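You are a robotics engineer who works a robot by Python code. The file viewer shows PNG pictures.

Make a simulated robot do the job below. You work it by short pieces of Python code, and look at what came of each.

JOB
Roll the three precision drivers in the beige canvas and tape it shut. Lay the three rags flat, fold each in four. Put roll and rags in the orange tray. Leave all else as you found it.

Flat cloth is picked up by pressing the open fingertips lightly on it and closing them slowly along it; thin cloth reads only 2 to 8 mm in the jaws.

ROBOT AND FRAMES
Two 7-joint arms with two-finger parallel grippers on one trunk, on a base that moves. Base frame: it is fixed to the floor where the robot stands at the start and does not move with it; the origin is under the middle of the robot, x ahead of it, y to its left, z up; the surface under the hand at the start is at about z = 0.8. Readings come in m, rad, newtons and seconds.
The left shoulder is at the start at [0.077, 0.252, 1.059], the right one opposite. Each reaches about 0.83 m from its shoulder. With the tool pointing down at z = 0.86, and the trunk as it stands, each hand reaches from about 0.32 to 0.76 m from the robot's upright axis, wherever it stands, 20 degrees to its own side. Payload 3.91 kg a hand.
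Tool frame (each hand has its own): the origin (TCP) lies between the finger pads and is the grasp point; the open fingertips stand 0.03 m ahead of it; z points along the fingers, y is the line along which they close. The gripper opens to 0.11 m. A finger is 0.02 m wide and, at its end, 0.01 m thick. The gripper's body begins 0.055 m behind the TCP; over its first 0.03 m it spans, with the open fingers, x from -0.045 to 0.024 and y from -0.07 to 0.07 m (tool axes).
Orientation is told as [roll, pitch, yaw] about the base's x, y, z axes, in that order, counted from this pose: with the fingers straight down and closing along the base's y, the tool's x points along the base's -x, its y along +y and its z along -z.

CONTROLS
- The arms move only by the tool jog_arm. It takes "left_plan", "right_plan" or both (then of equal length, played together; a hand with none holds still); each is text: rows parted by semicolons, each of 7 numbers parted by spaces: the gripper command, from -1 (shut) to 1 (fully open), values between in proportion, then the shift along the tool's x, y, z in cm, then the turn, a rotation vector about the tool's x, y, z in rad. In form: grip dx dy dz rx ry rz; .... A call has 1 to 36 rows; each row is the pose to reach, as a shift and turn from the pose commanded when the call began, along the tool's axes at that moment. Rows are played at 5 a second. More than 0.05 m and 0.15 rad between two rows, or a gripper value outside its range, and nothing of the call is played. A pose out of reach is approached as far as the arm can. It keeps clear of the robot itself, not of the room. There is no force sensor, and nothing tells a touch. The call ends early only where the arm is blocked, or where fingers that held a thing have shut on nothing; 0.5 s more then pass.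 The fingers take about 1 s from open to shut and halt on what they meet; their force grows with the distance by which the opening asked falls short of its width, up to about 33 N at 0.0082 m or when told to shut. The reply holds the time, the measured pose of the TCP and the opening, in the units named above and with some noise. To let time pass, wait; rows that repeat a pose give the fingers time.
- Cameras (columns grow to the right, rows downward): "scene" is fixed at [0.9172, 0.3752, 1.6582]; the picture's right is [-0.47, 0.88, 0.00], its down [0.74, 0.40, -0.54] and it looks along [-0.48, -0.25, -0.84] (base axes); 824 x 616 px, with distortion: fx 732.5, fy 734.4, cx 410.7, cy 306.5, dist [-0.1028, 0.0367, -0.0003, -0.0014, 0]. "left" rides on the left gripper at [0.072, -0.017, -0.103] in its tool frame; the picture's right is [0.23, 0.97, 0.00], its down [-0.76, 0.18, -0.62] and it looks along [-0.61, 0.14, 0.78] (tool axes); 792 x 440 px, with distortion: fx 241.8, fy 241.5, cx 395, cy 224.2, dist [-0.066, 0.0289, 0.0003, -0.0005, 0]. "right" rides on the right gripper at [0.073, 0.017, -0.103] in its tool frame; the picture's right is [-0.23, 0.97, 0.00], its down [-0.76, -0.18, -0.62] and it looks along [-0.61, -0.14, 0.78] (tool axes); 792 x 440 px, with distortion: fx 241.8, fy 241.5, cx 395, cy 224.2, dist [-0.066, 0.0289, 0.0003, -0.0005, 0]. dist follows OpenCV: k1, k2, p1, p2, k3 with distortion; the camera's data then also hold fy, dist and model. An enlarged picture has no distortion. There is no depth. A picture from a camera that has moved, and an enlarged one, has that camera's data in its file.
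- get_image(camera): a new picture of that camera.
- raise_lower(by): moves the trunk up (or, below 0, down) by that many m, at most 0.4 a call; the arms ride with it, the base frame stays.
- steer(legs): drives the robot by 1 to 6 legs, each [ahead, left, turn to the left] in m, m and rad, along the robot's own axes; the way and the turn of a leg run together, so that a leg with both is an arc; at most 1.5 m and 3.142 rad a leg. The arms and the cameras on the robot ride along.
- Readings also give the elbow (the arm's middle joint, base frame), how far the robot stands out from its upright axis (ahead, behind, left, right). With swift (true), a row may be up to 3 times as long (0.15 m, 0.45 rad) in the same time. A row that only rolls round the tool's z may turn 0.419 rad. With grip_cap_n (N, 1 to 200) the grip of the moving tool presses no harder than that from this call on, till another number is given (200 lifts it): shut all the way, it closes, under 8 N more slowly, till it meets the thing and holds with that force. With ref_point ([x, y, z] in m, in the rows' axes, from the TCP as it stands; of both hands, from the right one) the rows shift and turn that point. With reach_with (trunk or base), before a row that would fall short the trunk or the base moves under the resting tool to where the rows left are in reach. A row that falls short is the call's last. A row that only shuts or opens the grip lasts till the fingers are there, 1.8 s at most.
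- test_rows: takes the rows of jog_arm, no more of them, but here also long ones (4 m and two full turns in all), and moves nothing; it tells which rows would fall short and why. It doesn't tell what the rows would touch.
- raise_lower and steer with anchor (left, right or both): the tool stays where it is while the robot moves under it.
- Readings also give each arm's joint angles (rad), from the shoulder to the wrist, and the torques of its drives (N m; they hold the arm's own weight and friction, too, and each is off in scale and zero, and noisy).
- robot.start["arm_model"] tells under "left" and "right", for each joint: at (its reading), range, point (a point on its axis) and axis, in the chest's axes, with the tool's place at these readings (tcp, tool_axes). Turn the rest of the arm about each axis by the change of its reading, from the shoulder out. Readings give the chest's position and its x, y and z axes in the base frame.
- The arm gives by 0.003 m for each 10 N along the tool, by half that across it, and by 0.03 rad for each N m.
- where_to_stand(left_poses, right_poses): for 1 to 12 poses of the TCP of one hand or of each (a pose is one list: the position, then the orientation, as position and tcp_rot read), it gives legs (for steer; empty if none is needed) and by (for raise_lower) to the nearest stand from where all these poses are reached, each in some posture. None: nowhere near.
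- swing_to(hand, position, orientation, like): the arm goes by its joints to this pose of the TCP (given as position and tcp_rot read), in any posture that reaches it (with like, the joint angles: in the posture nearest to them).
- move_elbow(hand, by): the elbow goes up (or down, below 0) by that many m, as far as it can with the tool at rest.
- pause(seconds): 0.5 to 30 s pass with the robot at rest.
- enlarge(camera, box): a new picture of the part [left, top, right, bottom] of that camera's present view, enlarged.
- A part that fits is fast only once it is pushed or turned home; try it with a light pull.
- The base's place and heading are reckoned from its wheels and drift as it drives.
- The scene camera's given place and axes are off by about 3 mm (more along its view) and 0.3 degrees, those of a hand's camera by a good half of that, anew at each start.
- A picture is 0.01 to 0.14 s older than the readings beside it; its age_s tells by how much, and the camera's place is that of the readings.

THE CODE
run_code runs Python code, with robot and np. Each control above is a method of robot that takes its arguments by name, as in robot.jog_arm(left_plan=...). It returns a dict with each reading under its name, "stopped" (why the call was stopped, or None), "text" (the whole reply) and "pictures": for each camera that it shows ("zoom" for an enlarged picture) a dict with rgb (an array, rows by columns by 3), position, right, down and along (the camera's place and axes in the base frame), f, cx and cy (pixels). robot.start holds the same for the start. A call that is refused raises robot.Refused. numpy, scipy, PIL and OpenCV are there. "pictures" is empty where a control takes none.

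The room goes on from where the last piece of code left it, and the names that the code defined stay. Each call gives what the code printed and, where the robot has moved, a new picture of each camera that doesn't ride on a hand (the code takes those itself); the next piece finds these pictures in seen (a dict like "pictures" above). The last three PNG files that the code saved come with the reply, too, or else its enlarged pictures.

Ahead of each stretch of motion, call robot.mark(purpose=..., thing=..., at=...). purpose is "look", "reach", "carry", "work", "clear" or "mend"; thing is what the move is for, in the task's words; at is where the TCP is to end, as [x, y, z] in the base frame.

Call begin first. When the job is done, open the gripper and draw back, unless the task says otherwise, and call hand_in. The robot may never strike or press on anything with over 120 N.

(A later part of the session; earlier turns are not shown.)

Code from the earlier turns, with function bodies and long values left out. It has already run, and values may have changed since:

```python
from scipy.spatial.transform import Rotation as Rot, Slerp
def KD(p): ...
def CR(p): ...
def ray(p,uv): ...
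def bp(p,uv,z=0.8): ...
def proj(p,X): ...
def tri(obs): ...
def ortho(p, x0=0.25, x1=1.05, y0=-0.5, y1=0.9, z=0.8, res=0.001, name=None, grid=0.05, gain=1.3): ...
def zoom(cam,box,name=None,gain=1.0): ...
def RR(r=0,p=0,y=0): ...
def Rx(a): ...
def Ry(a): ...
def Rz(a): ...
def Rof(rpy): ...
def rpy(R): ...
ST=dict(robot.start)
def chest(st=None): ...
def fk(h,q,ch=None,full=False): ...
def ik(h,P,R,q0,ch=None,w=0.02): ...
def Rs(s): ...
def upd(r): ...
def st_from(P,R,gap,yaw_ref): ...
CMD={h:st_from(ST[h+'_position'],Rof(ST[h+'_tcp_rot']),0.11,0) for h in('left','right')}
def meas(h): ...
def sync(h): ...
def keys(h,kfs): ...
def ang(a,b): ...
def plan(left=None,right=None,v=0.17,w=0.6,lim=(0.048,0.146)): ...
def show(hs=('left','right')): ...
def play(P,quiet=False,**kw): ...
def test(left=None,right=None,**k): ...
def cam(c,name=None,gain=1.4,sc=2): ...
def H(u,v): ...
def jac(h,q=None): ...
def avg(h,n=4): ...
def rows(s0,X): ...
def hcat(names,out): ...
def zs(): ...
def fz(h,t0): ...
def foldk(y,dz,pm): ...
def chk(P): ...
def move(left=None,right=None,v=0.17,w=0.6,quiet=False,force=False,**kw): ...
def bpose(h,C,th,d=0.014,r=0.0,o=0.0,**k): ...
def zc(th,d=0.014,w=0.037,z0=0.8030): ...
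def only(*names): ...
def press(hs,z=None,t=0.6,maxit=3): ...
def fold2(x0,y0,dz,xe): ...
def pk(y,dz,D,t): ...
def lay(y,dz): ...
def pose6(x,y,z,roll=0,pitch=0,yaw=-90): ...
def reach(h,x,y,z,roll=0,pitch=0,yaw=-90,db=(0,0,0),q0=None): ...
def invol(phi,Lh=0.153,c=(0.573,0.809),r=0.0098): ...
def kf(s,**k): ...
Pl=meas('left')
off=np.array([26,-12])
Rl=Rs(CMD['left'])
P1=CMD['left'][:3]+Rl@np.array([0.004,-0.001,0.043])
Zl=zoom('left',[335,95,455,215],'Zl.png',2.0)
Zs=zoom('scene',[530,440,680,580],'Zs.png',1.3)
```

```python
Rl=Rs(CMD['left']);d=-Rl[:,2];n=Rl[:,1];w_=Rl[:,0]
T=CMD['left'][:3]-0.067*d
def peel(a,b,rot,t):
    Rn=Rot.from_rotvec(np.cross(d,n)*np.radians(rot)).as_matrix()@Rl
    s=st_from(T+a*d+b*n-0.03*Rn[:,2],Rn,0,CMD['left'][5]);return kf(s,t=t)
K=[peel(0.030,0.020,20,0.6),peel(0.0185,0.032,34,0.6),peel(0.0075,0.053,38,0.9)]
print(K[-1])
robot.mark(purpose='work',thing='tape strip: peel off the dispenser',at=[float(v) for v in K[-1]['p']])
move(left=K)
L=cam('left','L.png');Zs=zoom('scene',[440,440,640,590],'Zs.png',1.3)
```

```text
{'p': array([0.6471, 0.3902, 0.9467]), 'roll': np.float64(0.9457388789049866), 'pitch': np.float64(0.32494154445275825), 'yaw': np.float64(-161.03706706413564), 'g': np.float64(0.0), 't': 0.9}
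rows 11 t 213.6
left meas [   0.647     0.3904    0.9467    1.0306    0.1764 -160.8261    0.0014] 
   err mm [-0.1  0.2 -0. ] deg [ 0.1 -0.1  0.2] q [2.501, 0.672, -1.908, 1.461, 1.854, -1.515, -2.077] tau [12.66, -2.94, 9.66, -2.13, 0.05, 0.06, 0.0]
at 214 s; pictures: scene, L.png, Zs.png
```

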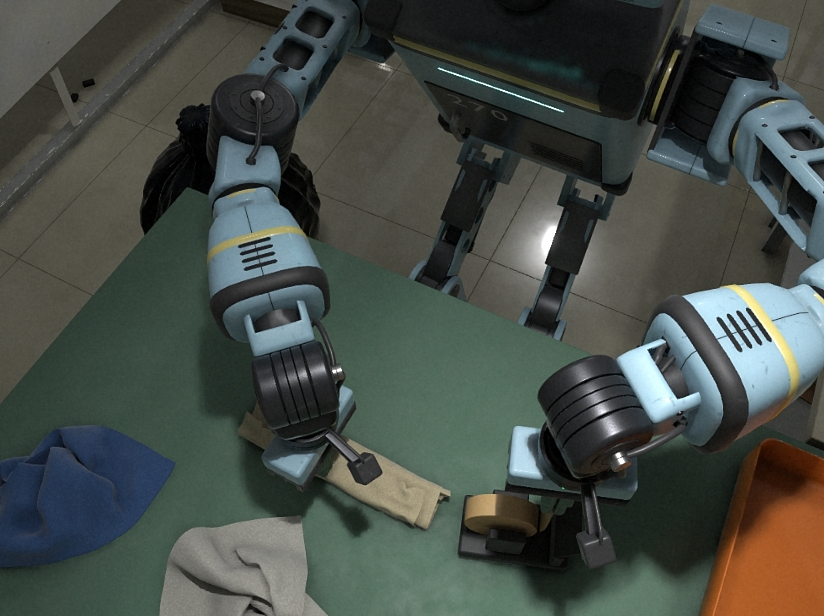

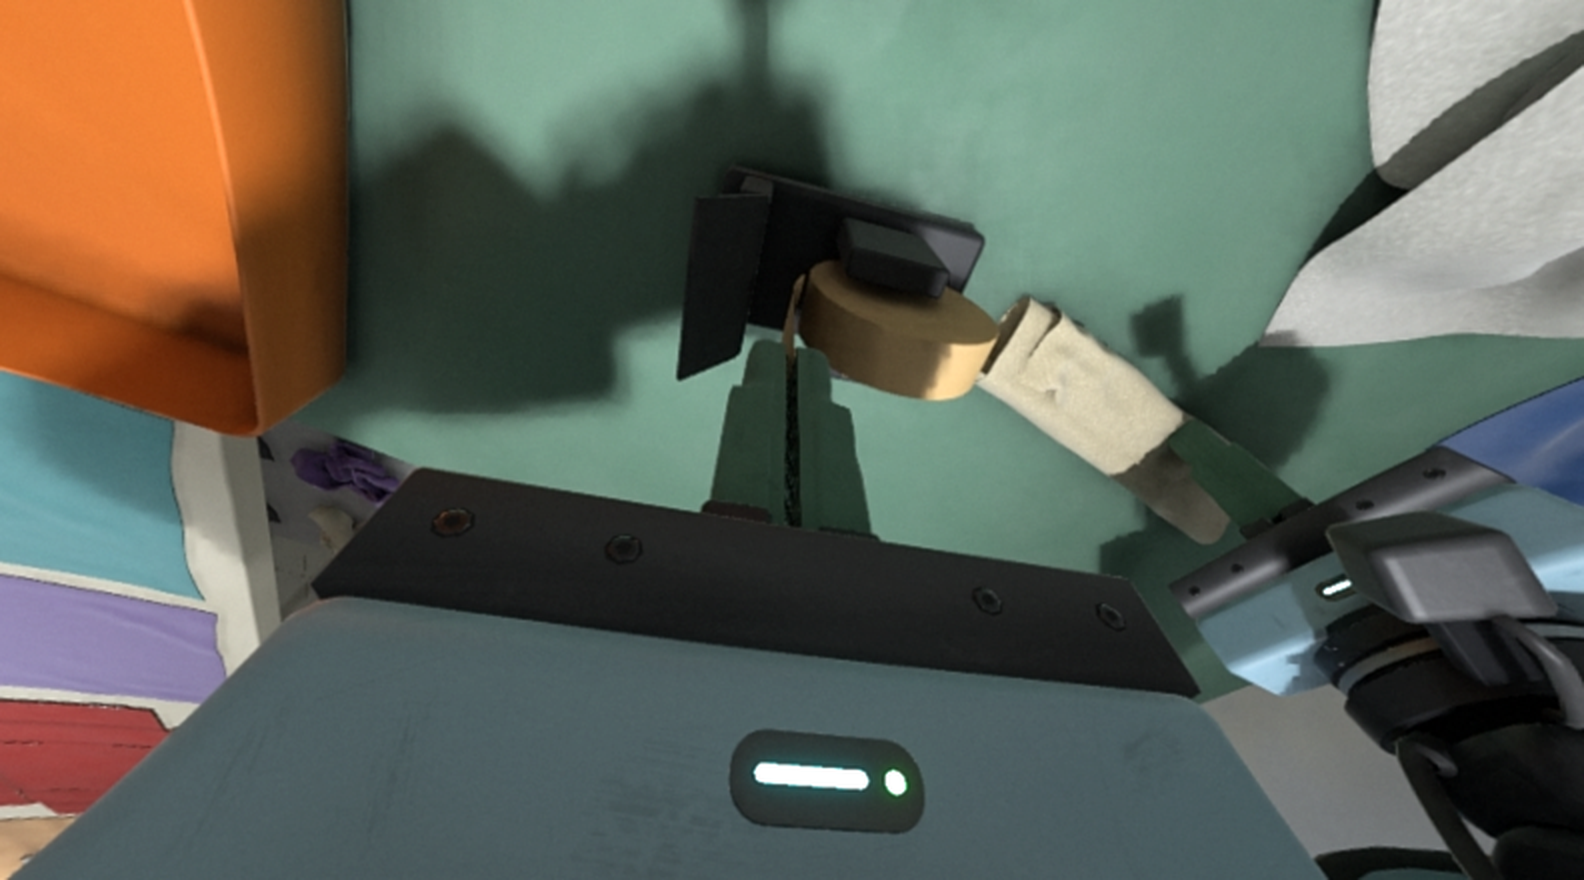

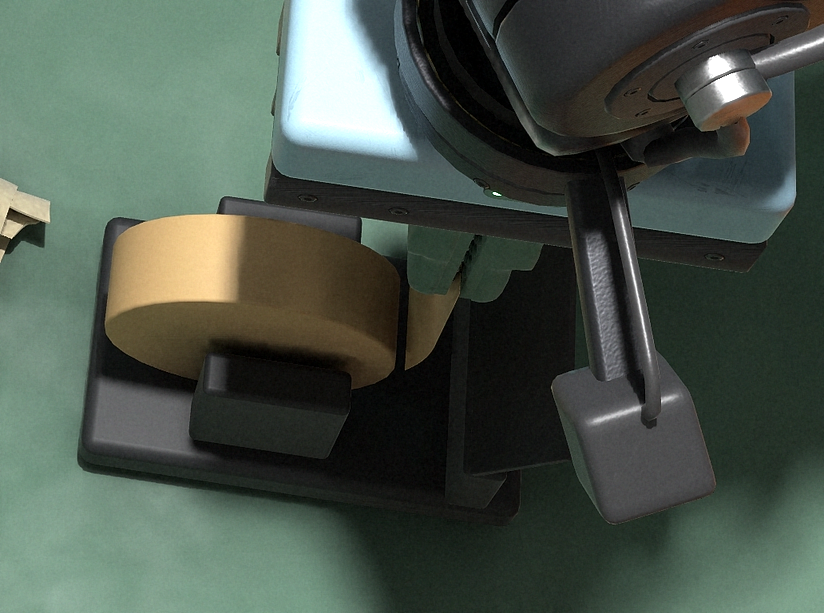

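```python
KL=[dict(z=0.995,t=0.6),dict(p=[0.615,0.29,0.99],roll=0,pitch=-18,yaw=-130),dict(tip=[0.645,0.135,0.885],pitch=-48,yaw=-90)]
KR=[dict(z=0.868,t=0.6),dict(p=[0.695,0.06,0.885],yaw=-135),dict(p=[0.70,0.02,0.885],yaw=-180,pitch=3)]
test(left=KL,right=KR)
robot.mark(purpose='carry',thing='tape strip to the seam of the roll',at=[0.623,0.135,0.905])
move(left=KL,right=KR)
L=cam('left','L.png');R=cam('right','R.png')
```

```text
19 rows: every row is in reach
rows 19 t 218.1
left meas [  0.6229   0.1352   0.9056  -0.2216 -48.0135 -90.1994   0.0017] 
   err mm [0.2 0.2 0.5] deg [-0.2 -0.  -0.2] q [2.482, 0.175, -2.012, 1.881, 0.918, -1.274, 0.342] tau [11.54, 1.12, 9.09, -2.32, -0.42, -0.18, 0.02]
right meas [   0.6991    0.0206    0.8847    0.1197    3.2084 -180.0911    0.    ] 
   err mm [-0.9  0.6 -0.3] deg [ 0.1  0.2 -0.1] q [2.354, 0.208, -1.979, 1.009, -1.152, 1.429, 0.719] tau [21.74, 0.74, 6.01, -3.23, 0.04, 0.0, -0.07]
at 218 s; pictures: scene, L.png, R.png
```

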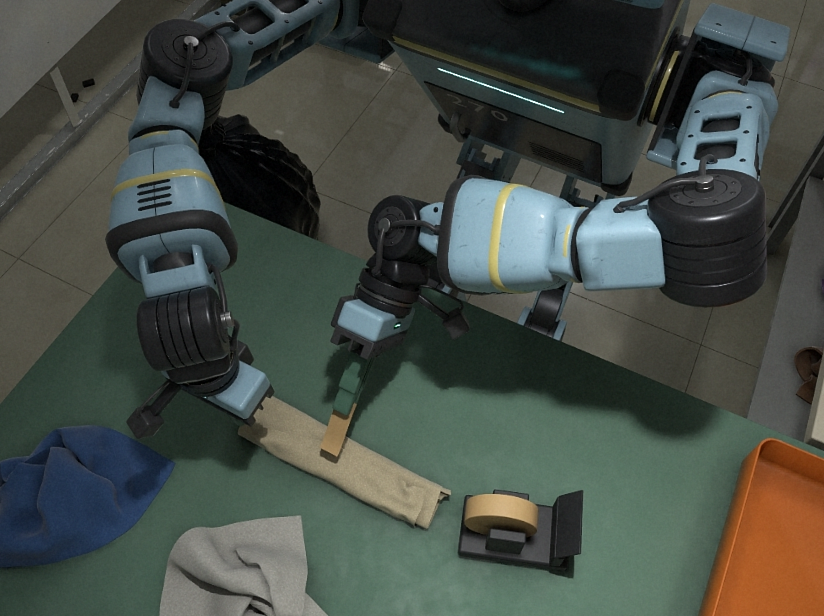

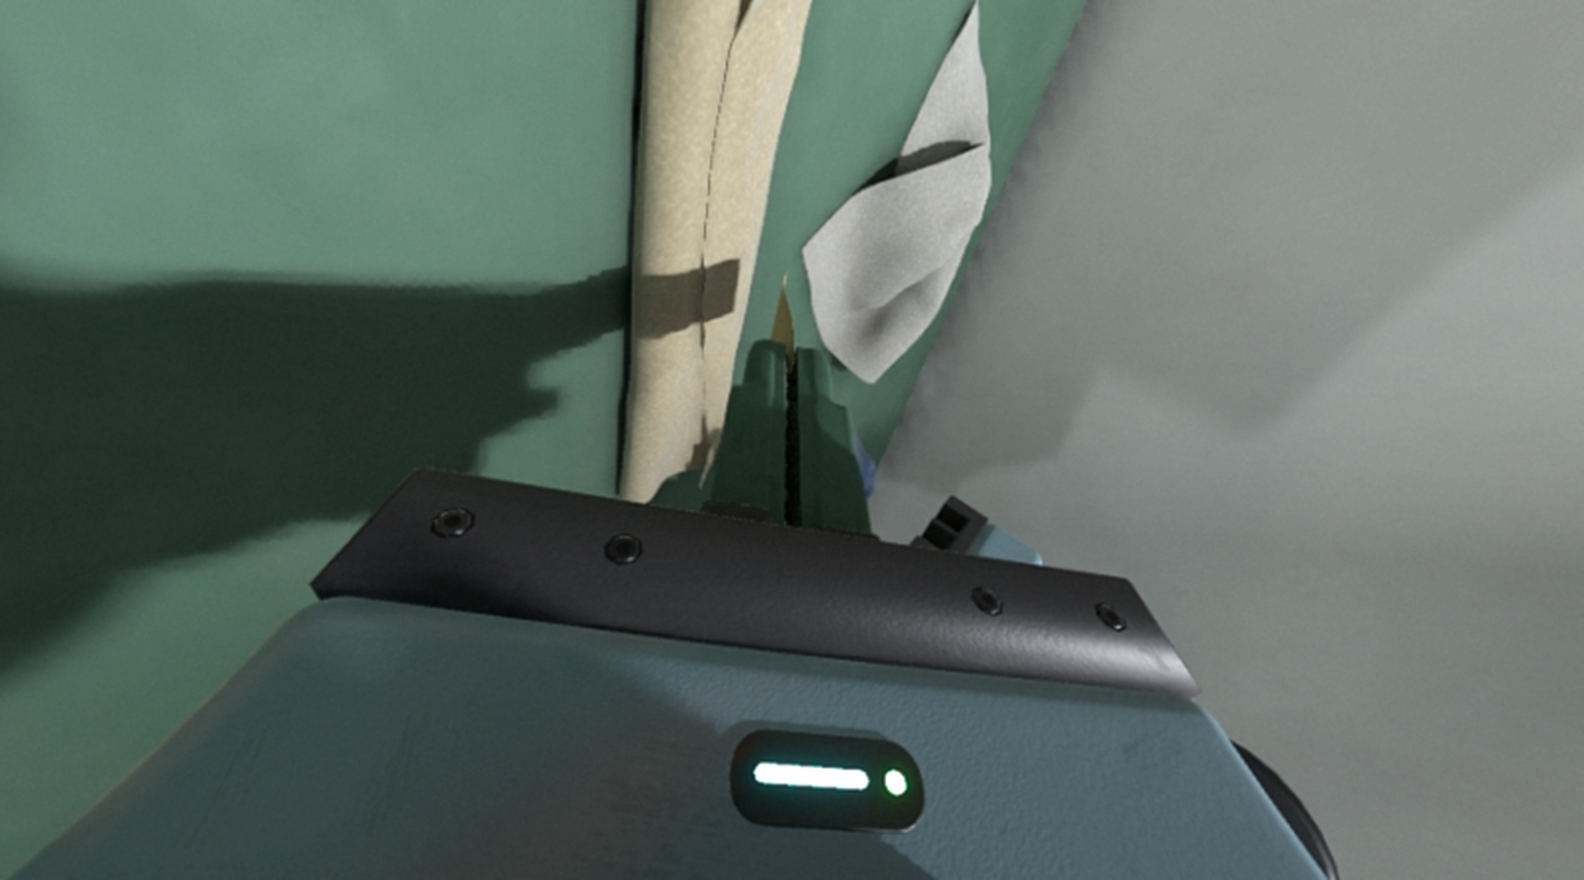

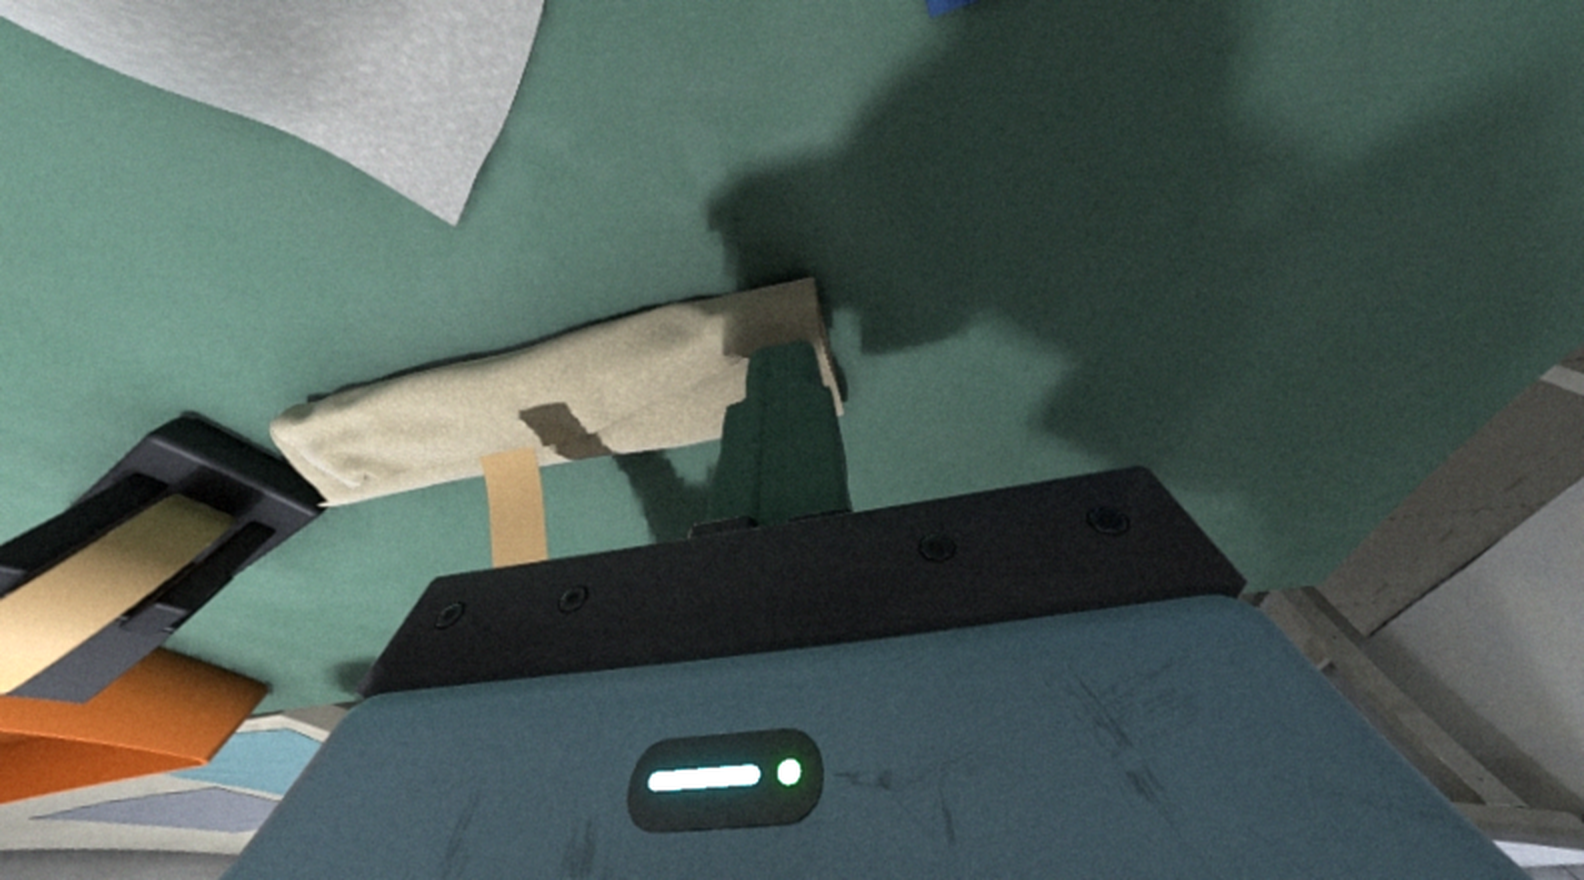

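```python
Zs=zoom('scene',[280,380,390,490],'Zs.png',1.3)
Zl=zoom('left',[290,80,430,220],'Zl.png',1.3)
for uv in[(707,200),(703,300),(703,380)]: print('seam',np.round(bp(L,H(*uv),0.8205),4))
for uv in[(634,200),(630,300),(626,400)]: print('rear',np.round(bp(L,H(*uv),0.812),4))
for uv in[(768,200),(748,300),(738,380)]: print('front',np.round(bp(L,H(*uv),0.818),4))
S=seen['scene']
print(tri([(R,H(482,457)),(S,(337.5-1,456+0))]),tri([(R,H(537,447)),(S,(321-1,451))]))
for uv in[(560,340),(640,312),(480,365)]: print('front R',np.round(bp(R,H(*uv),0.807),4))
for uv in[(560,462),(640,448),(470,476)]: print('rear R',np.round(bp(R,H(*uv),0.818),4))
```

```text
seam [0.6619 0.1658 0.8205]
seam [0.6661 0.1268 0.8205]
seam [0.6723 0.0861 0.8205]
rear [0.6376 0.1633 0.812 ]
rear [0.6374 0.1276 0.812 ]
rear [0.6367 0.0816 0.812 ]
front [0.6966 0.165  0.818 ]
front [0.6958 0.1213 0.818 ]
front [0.6993 0.0766 0.818 ]
(array([0.6805, 0.15  , 0.8444]), [0.0, 0.0]) (array([0.681 , 0.1277, 0.8416]), [0.0026, 0.0026])
front R [0.704  0.1155 0.807 ]
front R [0.7074 0.0782 0.807 ]
front R [0.7018 0.1557 0.807 ]
rear R [0.6505 0.143  0.818 ]
rear R [0.6496 0.1021 0.818 ]
rear R [0.6526 0.1919 0.818 ]
at 218 s; pictures: Zs.png, Zl.png
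```

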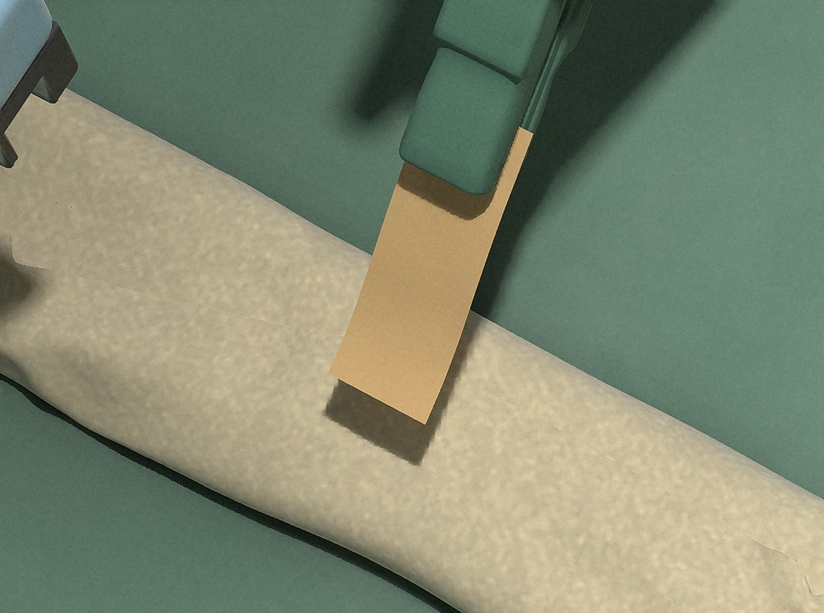

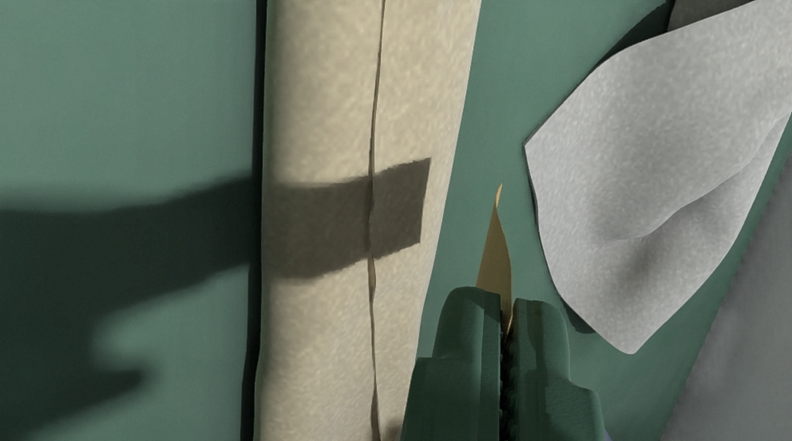

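```python
KL=[dict(tip=[0.662,0.135,0.8555],t=0.6),dict(tip=[0.6515,0.135,0.840],pitch=-52,t=0.4),dict(tip=[0.6475,0.135,0.8265],pitch=-56,t=0.5),dict(t=0.6),dict(t=0.6)]
KR=[dict(t=0.6),dict(y=0.04,t=0.4),dict(p=[0.692,0.10,0.876],t=0.5),dict(p=[0.687,0.136,0.864],t=0.6),dict(z=0.8468,t=0.6)]
test(left=KL,right=KR)
robot.mark(purpose='work',thing='tape strip: stick across the seam',at=[0.623,0.135,0.843])
move(left=KL[:3],right=KR[:3])
Zl=zoom('left',[300,80,460,220],'Zl.png',1.5);R=cam('right','R.png')
```

```text
14 rows: every row is in reach
rows 8 t 220.3
left meas [  0.6226   0.1354   0.843   -0.0097 -55.978  -90.0065   0.0017] 
   err mm [-0.   0.4 -0.3] deg [-0.  0. -0.] q [2.354, 0.11, -2.133, 1.88, 0.627, -1.347, 0.545] tau [12.17, 1.59, 8.53, -1.67, -0.42, -0.42, 0.0]
right meas [   0.691     0.1002    0.8761    0.0049    3.094  -180.0911    0.    ] 
   err mm [-1.   0.2  0.1] deg [ 0.   0.1 -0.1] q [2.314, 0.017, -1.955, 0.873, -1.147, 1.442, 0.785] tau [21.65, 1.01, 5.74, -3.17, 0.15, 0.01, -0.12]
at 220 s; pictures: scene, Zl.png, R.png
```

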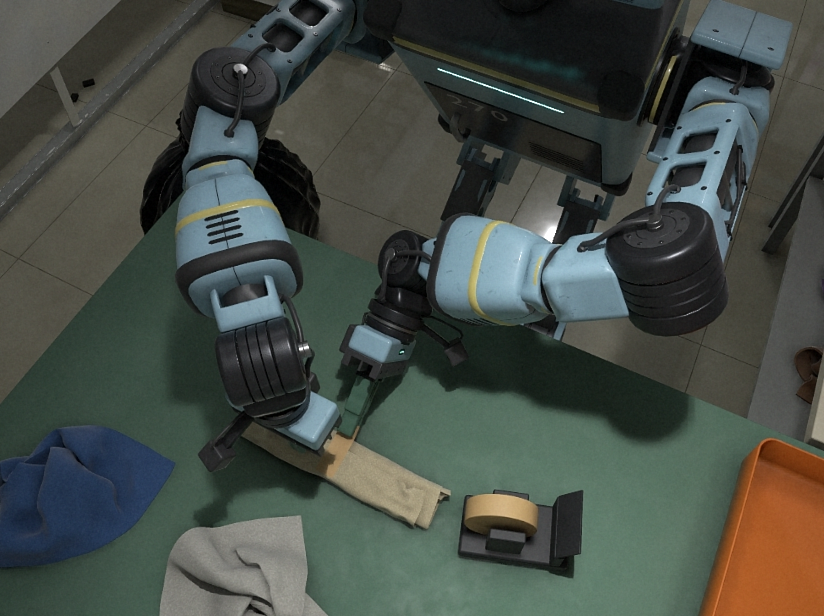

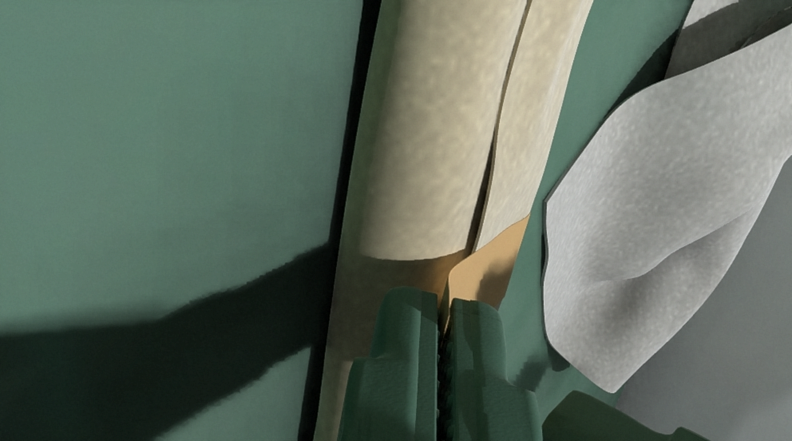

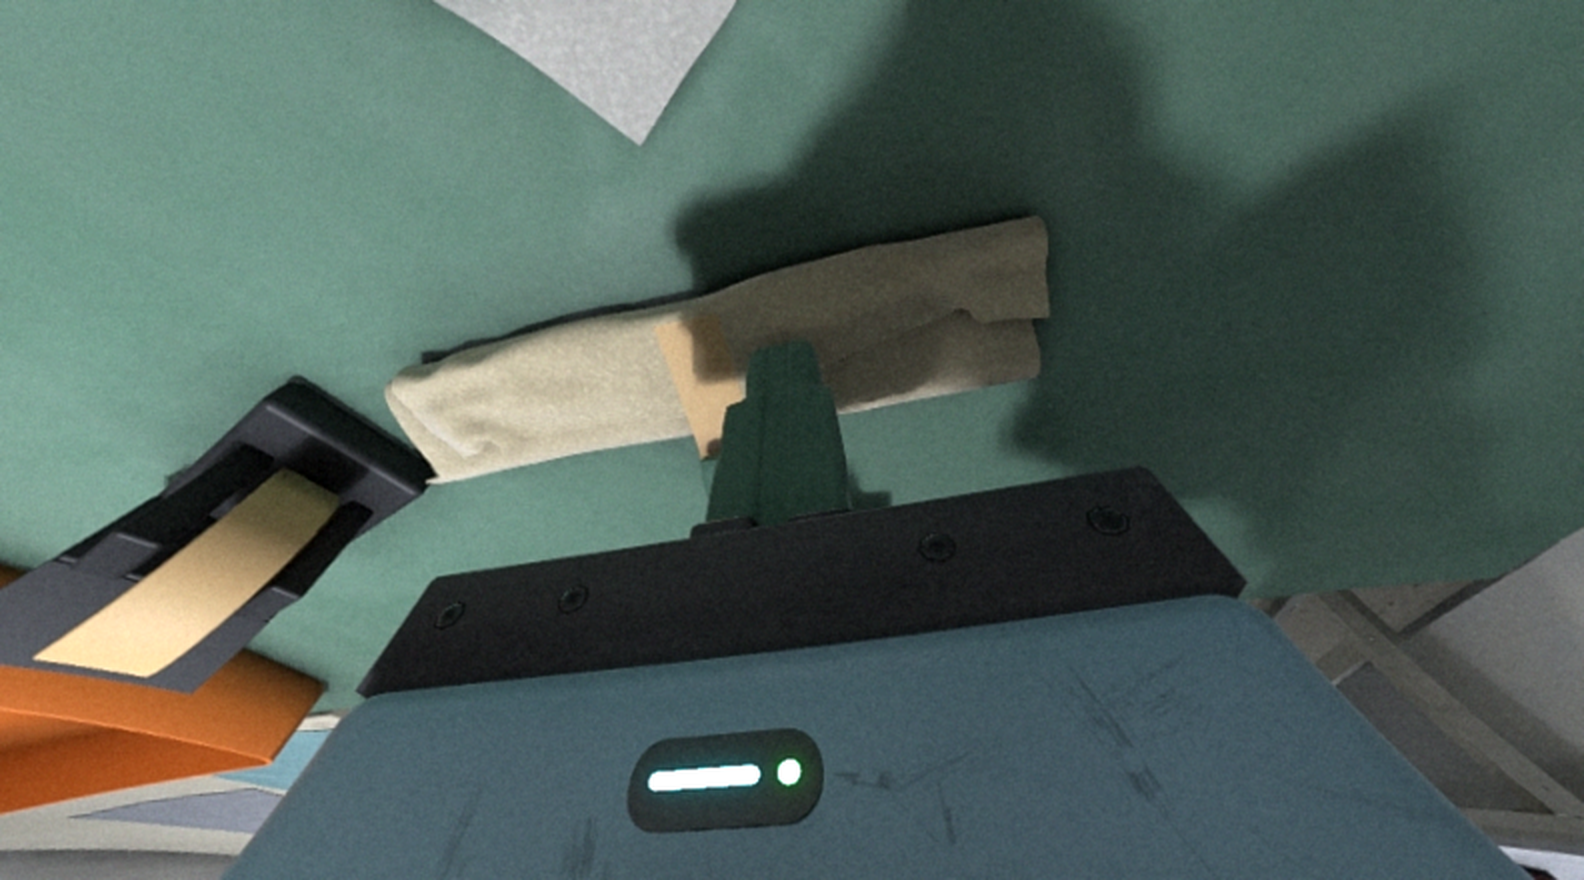

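```python
print(bp(R,H(655,327),0.816),bp(R,H(690,425),0.821))
t0=np.array(ST['right_joint torques'])
robot.mark(purpose='work',thing='tape strip: press on the flap',at=[0.684,0.137,0.8465])
move(right=[dict(p=[0.686,0.137,0.862],pitch=1,t=0.5),dict(p=[0.685,0.137,0.8465],t=0.5),dict(t=0.4)])
print(fz('right',t0))
robot.mark(purpose='clear',thing='tape strip',at=[0.58,0.16,0.87])
move(left=[dict(g=0.014,dz=0.003,dx=0.002,t=0.4),dict(t=0.2)])
Zl=zoom('left',[300,80,460,220],'Zl.png',1.8);R=cam('right','R.png')
```

```text
[0.6996 0.1474 0.816 ] [0.6573 0.1492 0.821 ]
rows 8 t 221.9
right meas [   0.6851    0.1372    0.8487    0.0569    0.9168 -179.9767    0.    ] 
   err mm [0.1 0.2 2.2] deg [ 0.1 -0.1  0. ] q [2.271, -0.061, -1.967, 0.85, -1.185, 1.374, 0.843] tau [19.03, 0.32, 4.57, -3.23, -0.01, -0.04, -0.1]
4.855749278982208
rows 3 t 222.7
left meas [  0.6245   0.1351   0.8465  -0.0097 -55.978  -90.0065   0.0134] 
   err mm [-0.1  0.1  0.2] deg [-0.  0. -0.] q [2.358, 0.112, -2.129, 1.876, 0.632, -1.344, 0.536] tau [12.05, 1.53, 8.81, -1.17, -0.42, -0.38, 0.0]
at 223 s; pictures: scene, Zl.png, R.png
```

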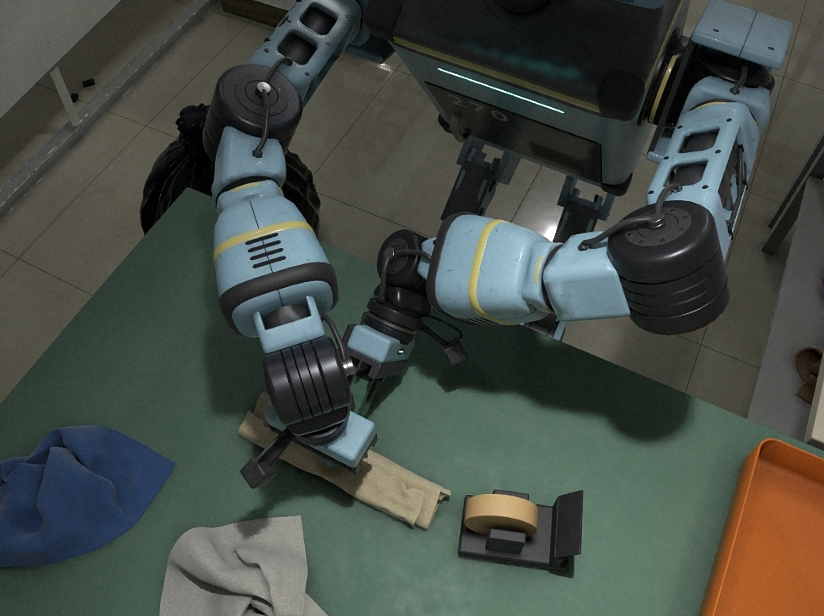

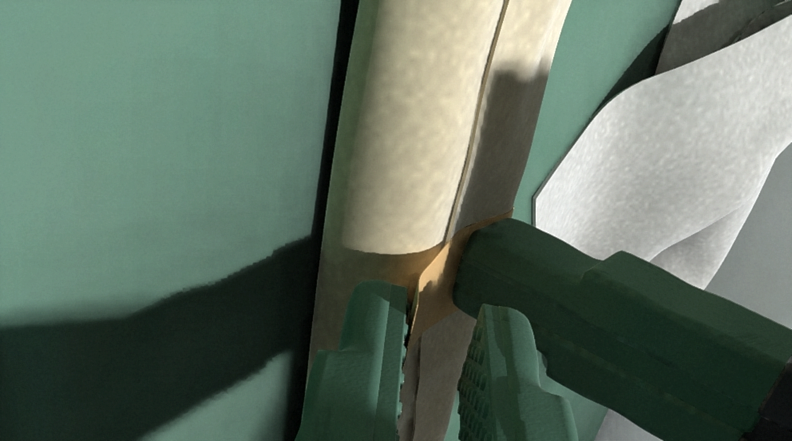

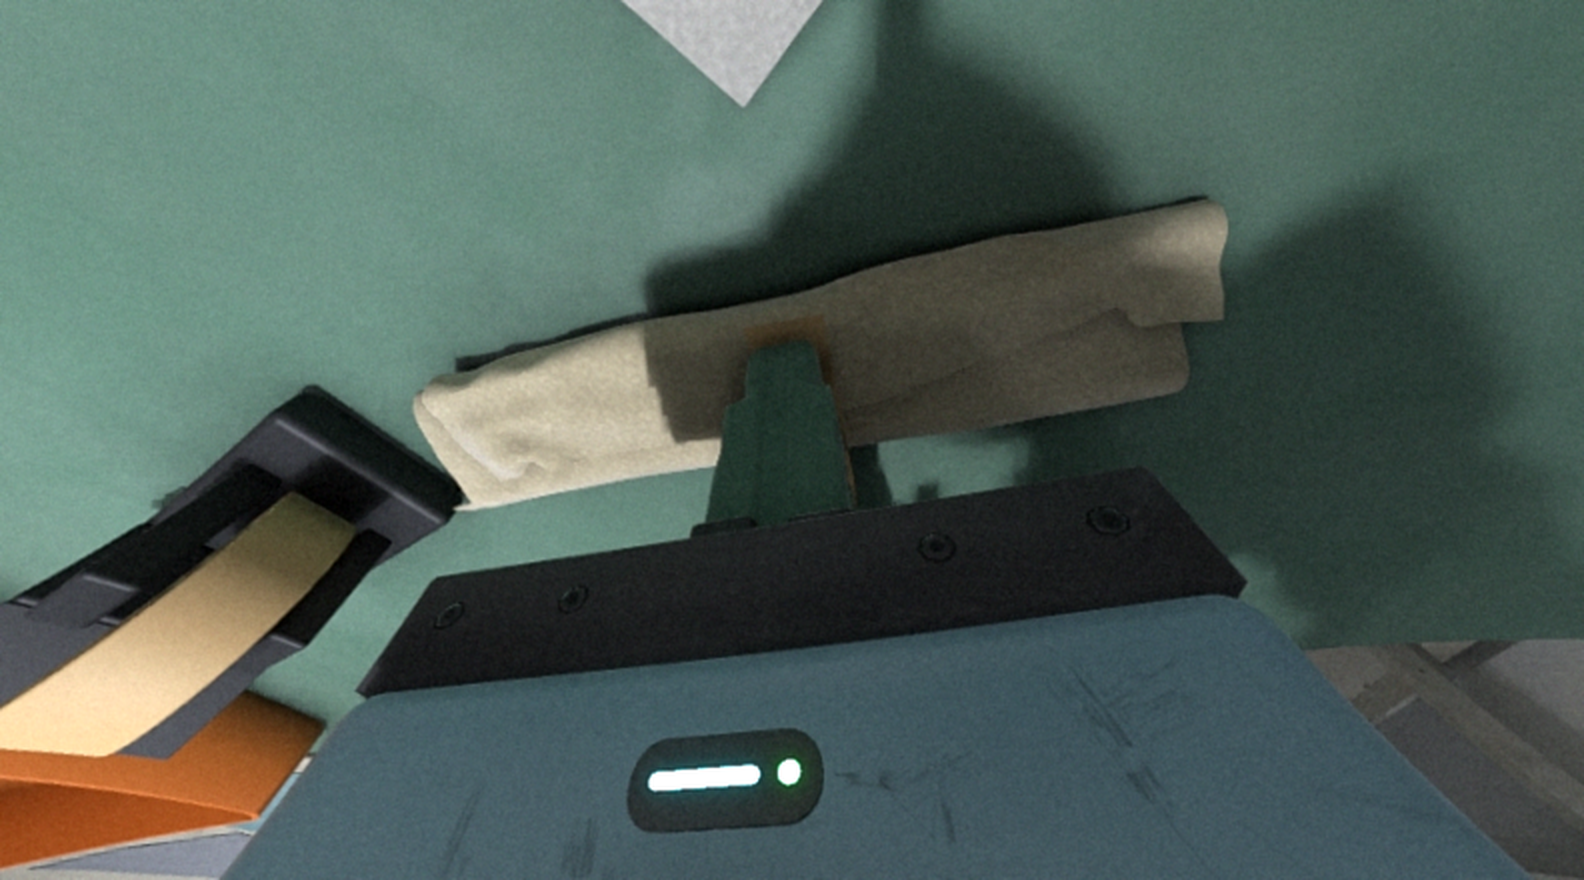

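```python
move(left=[dict(dx=-0.026,dz=0.001,t=0.8)])
Zl=zoom('left',[320,70,480,210],'Zl.png',1.8)
```

```text
rows 4 t 223.9
left meas [  0.5987   0.1348   0.8476  -0.0097 -55.978  -90.0065   0.0137] 
   err mm [ 0.1 -0.2  0.3] deg [-0.  0. -0.] q [2.358, 0.11, -2.115, 1.957, 0.63, -1.415, 0.576] tau [11.87, 1.4, 8.74, -1.12, -0.39, -0.57, 0.05]
at 224 s; pictures: scene, Zl.png
```

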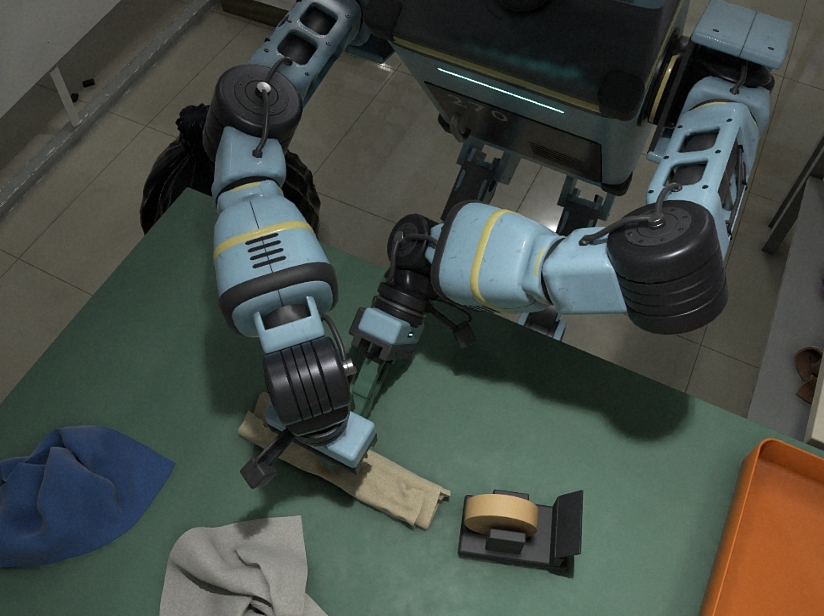

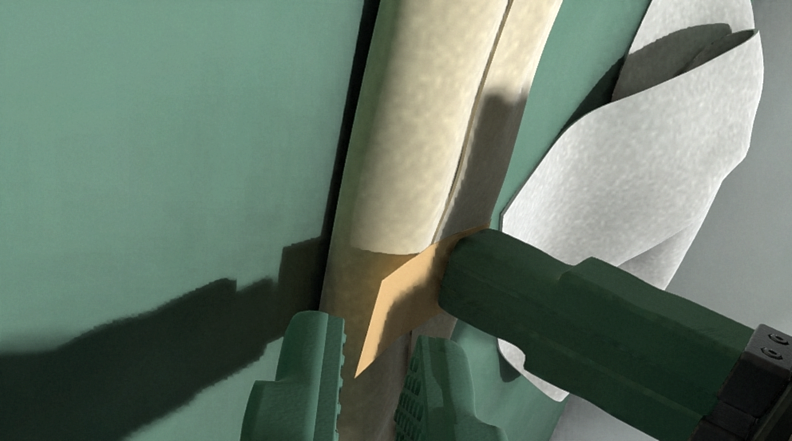

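```python
robot.mark(purpose='work',thing='tape strip: rub down on the roll',at=[0.62,0.135,0.833])
t0=np.array(ST['left_joint torques'])
move(left=[dict(tip=[0.628,0.135,0.845],pitch=-50,g=0,t=0.6),dict(tip=[0.660,0.135,0.838],pitch=-46,t=0.6),dict(tip=[0.664,0.135,0.8215],pitch=-45,t=0.6),dict(t=0.2)])
print(fz('left',t0))
Zl=zoom('left',[320,70,480,210],'Zl.png',1.8)
```

```text
rows 10 t 225.9
left meas [  0.6423   0.1348   0.8444   0.073  -45.2063 -89.9275   0.    ] 
   err mm [-0.5 -0.2  1.7] deg [ 0.1 -0.2  0.1] q [2.354, 0.145, -2.058, 1.759, 0.857, -1.208, 0.325] tau [11.74, 2.39, 7.54, -1.85, -0.14, 0.03, 0.06]
1.2522441266691817
at 226 s; pictures: scene, Zl.png
```

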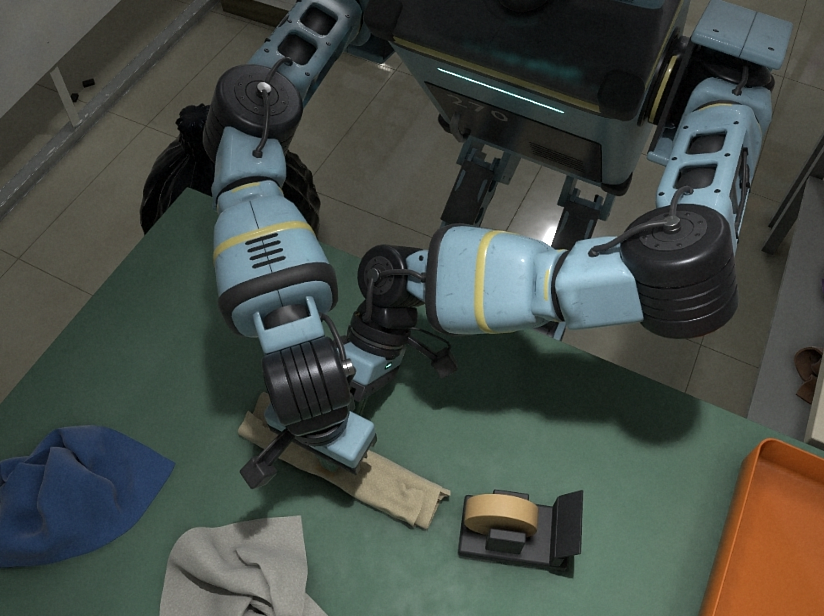

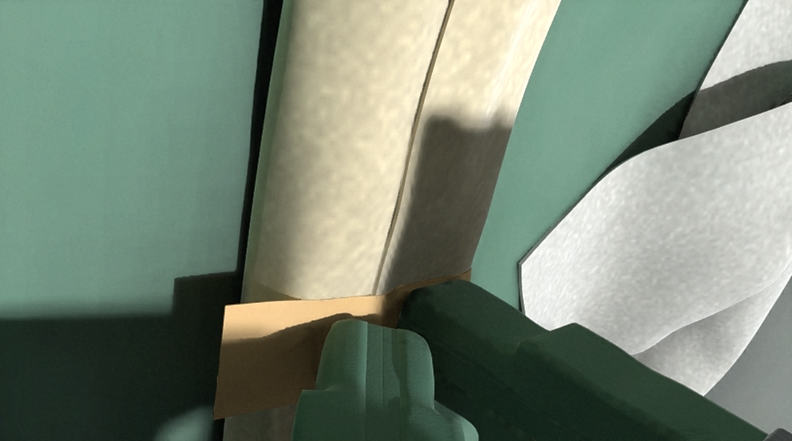

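```python
move(left=[dict(tip=[0.657,0.135,0.8212],t=0.4),dict(tip=[0.650,0.135,0.8185],t=0.4),dict(tip=[0.642,0.135,0.8115],t=0.5),dict(t=0.2)])
Zl=zoom('left',[320,70,480,210],'Zl0.png',1.8)
robot.mark(purpose='clear',thing='taped roll',at=[0.66,0.13,0.885])
KL=[dict(dx=-0.010,dz=0.012,t=0.4),dict(tip=[0.645,0.135,0.858],pitch=-35,g=0.03,t=0.6),dict(p=[0.668,0.133,0.885],pitch=0,g=0.088,t=1.0)]
KR=[dict(z=0.866,t=0.4),dict(p=[0.69,0.04,0.895],yaw=-165,t=0.6),dict(p=[0.66,-0.10,0.93],yaw=-125,pitch=0,t=1.0)]
move(left=KL,right=KR)
L=cam('left','L.png');Zl=zoom('left',[320,90,480,230],'Zl.png',1.5)
only('Zl0.png','L.png','Zl.png')
```

```text
rows 8 t 227.7
left meas [  0.6208   0.1356   0.8327   0.1538 -44.9198 -90.008    0.    ] 
   err mm [ 0.   0.6 -0. ] deg [ 0.2  0.1 -0. ] q [2.34, 0.141, -2.075, 1.822, 0.824, -1.243, 0.393] tau [12.11, 1.7, 8.67, -1.35, -0.48, -0.34, 0.09]
rows 12 t 230.7
left meas [  0.6672   0.1328   0.8846  -0.2865   0.0012 -90.2409   0.0883] 
   err mm [-0.8 -0.2 -0.4] deg [-0.3  0.  -0.2] q [2.274, 0.038, -1.773, 1.026, 1.792, -1.471, -0.613] tau [14.9, 1.5, 7.76, -1.55, -0.03, 0.12, 0.11]
right meas [   0.6599   -0.1001    0.9298    0.1596    0.0281 -125.0192    0.    ] 
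   err mm [-0.1 -0.1 -0.2] deg [ 0.2  0.  -0. ] q [2.466, 0.609, -1.913, 1.41, -1.279, 1.471, -0.22] tau [19.41, -1.12, 7.77, -2.67, 0.18, 0.14, -0.05]
at 231 s; pictures: scene, v_Zl0.png, v_L.png, v_Zl.png
```

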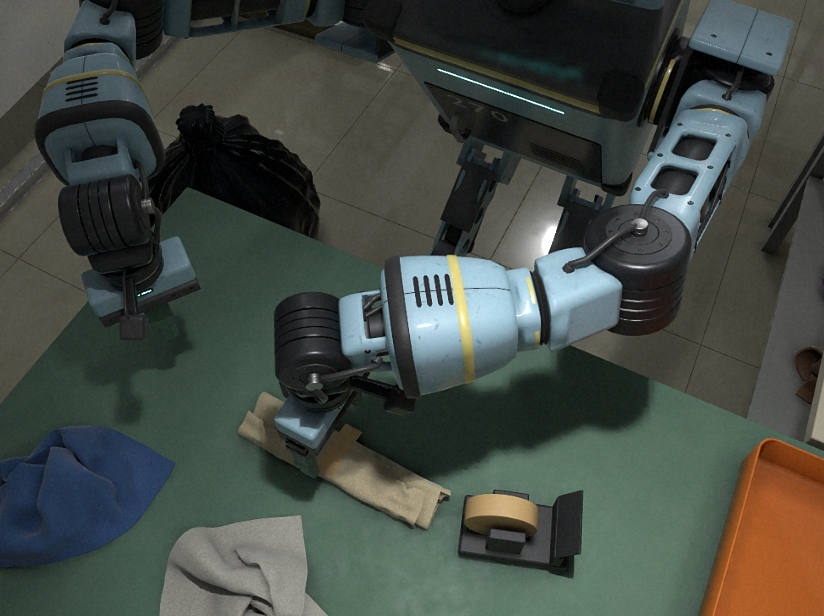

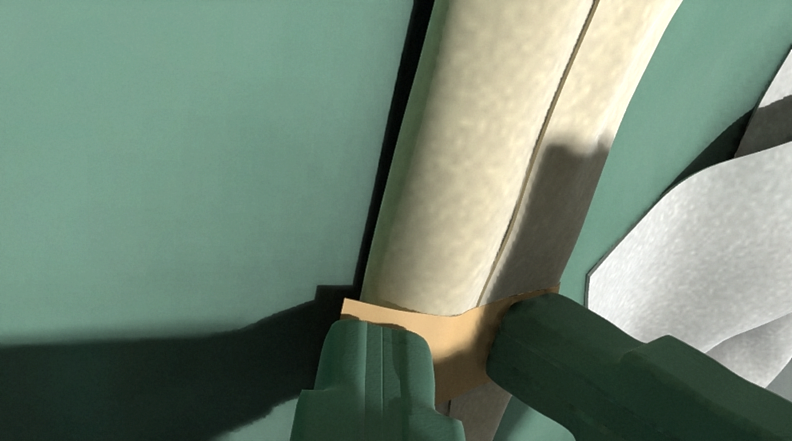

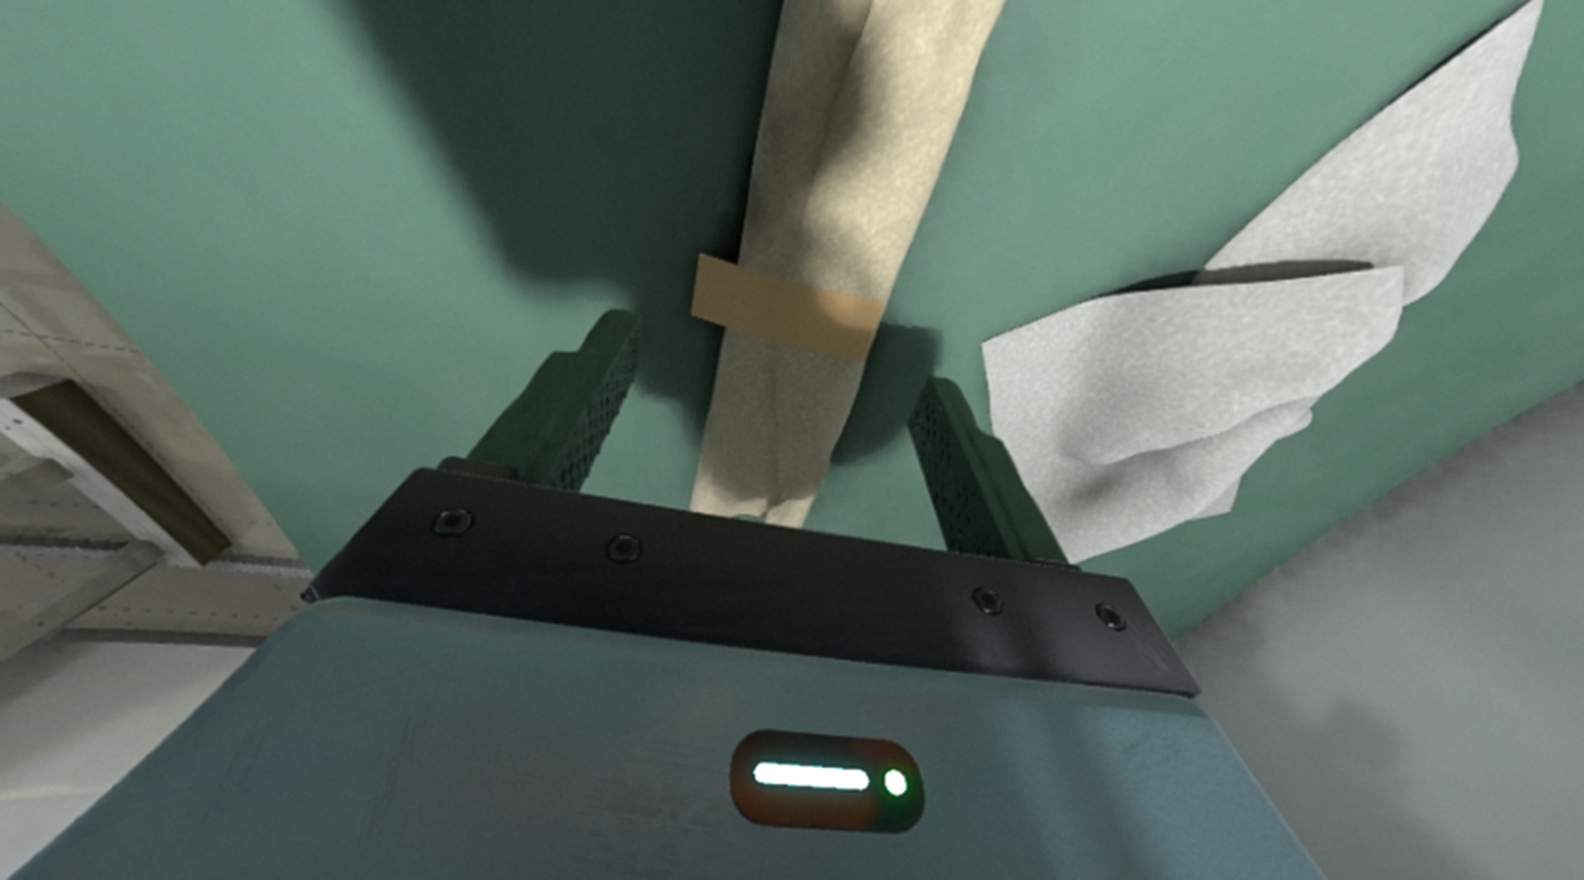

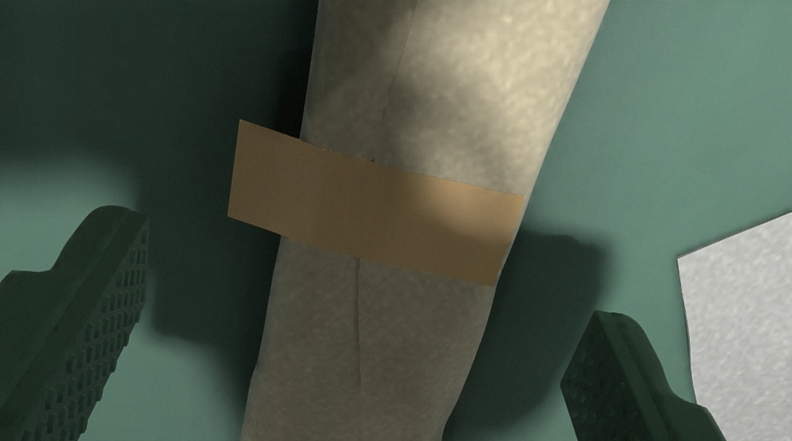

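```python
Zs=zoom('scene',[300,405,380,485],'Zs.png',1.8)
Zr=zoom('right',[0,0,400,220],'Zr.png',1.6)
for uv in[(241,120),(229,215)]: print([np.round(bp(Zl,uv,z),4) for z in(0.812,0.82,0.828)])
for uv in[(524,197),(496,285),(372,160),(358,258),(303,138),(281,237)]: print(uv,np.round(bp(Zl,uv,0.815),4))
```

```text
[array([0.6321, 0.1476, 0.812 ]), array([0.633 , 0.1502, 0.82  ]), array([0.6338, 0.1529, 0.828 ])]
[array([0.6317, 0.1241, 0.812 ]), array([0.6326, 0.1278, 0.82  ]), array([0.6335, 0.1315, 0.828 ])]
(524, 197) [0.7007 0.1459 0.815 ]
(496, 285) [0.7017 0.1219 0.815 ]
(372, 160) [0.6631 0.1464 0.815 ]
(358, 258) [0.6651 0.1214 0.815 ]
(303, 138) [0.6467 0.1478 0.815 ]
(281, 237) [0.6452 0.1226 0.815 ]
at 231 s; pictures: Zs.png, Zr.png
```

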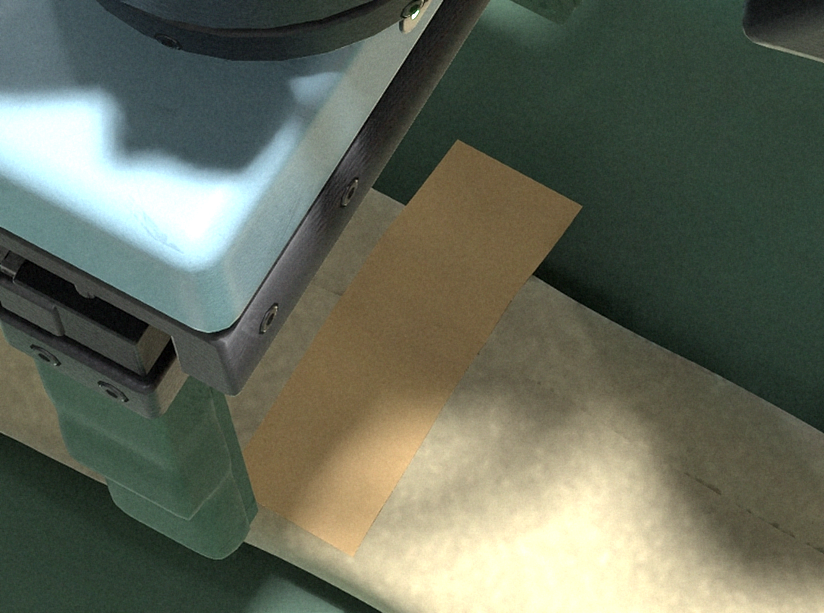

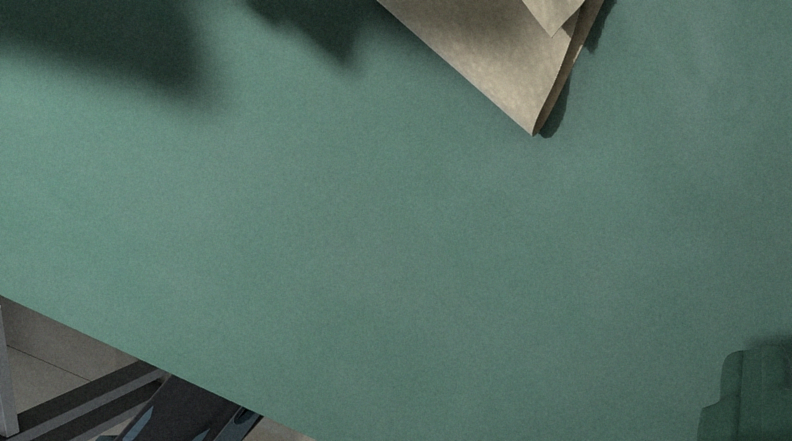

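```python
robot.mark(purpose='reach',thing='taped roll',at=[0.6735,0.135,0.8295])
move(left=[dict(p=[0.6738,0.135,0.856],g=0.066,t=0.6),dict(z=0.8295,t=0.8)])
Zl=zoom('left',[320,90,480,230],'Zl0.png',1.8)
move(left=[dict(g=0,t=0.2),dict(t=0.4)],grip_cap_n=10)
L=cam('left','L.png');Zl=zoom('left',[320,90,480,230],'Zl.png',1.8)
```

```text
rows 7 t 232.5
left meas [  0.674    0.135    0.8297  -0.0002   0.1146 -89.8971   0.0655] 
   err mm [0.2 0.  0.2] deg [-0.   0.1  0.1] q [2.19, 0.014, -1.826, 0.97, 1.761, -1.395, -0.637] tau [14.6, 0.07, 7.55, -1.47, 0.01, 0.12, 0.12]
rows 3 t 233.8
left meas [  0.674    0.1349   0.8301   0.1146   0.0002 -89.8971   0.0554] 
   err mm [ 0.2 -0.1  0.6] deg [0.1 0.  0.1] q [2.192, 0.014, -1.826, 0.972, 1.761, -1.395, -0.637] tau [14.61, 0.74, 7.56, -1.45, 0.07, 0.01, 0.08]
at 234 s; pictures: scene, Zl0.png, L.png, Zl.png
```

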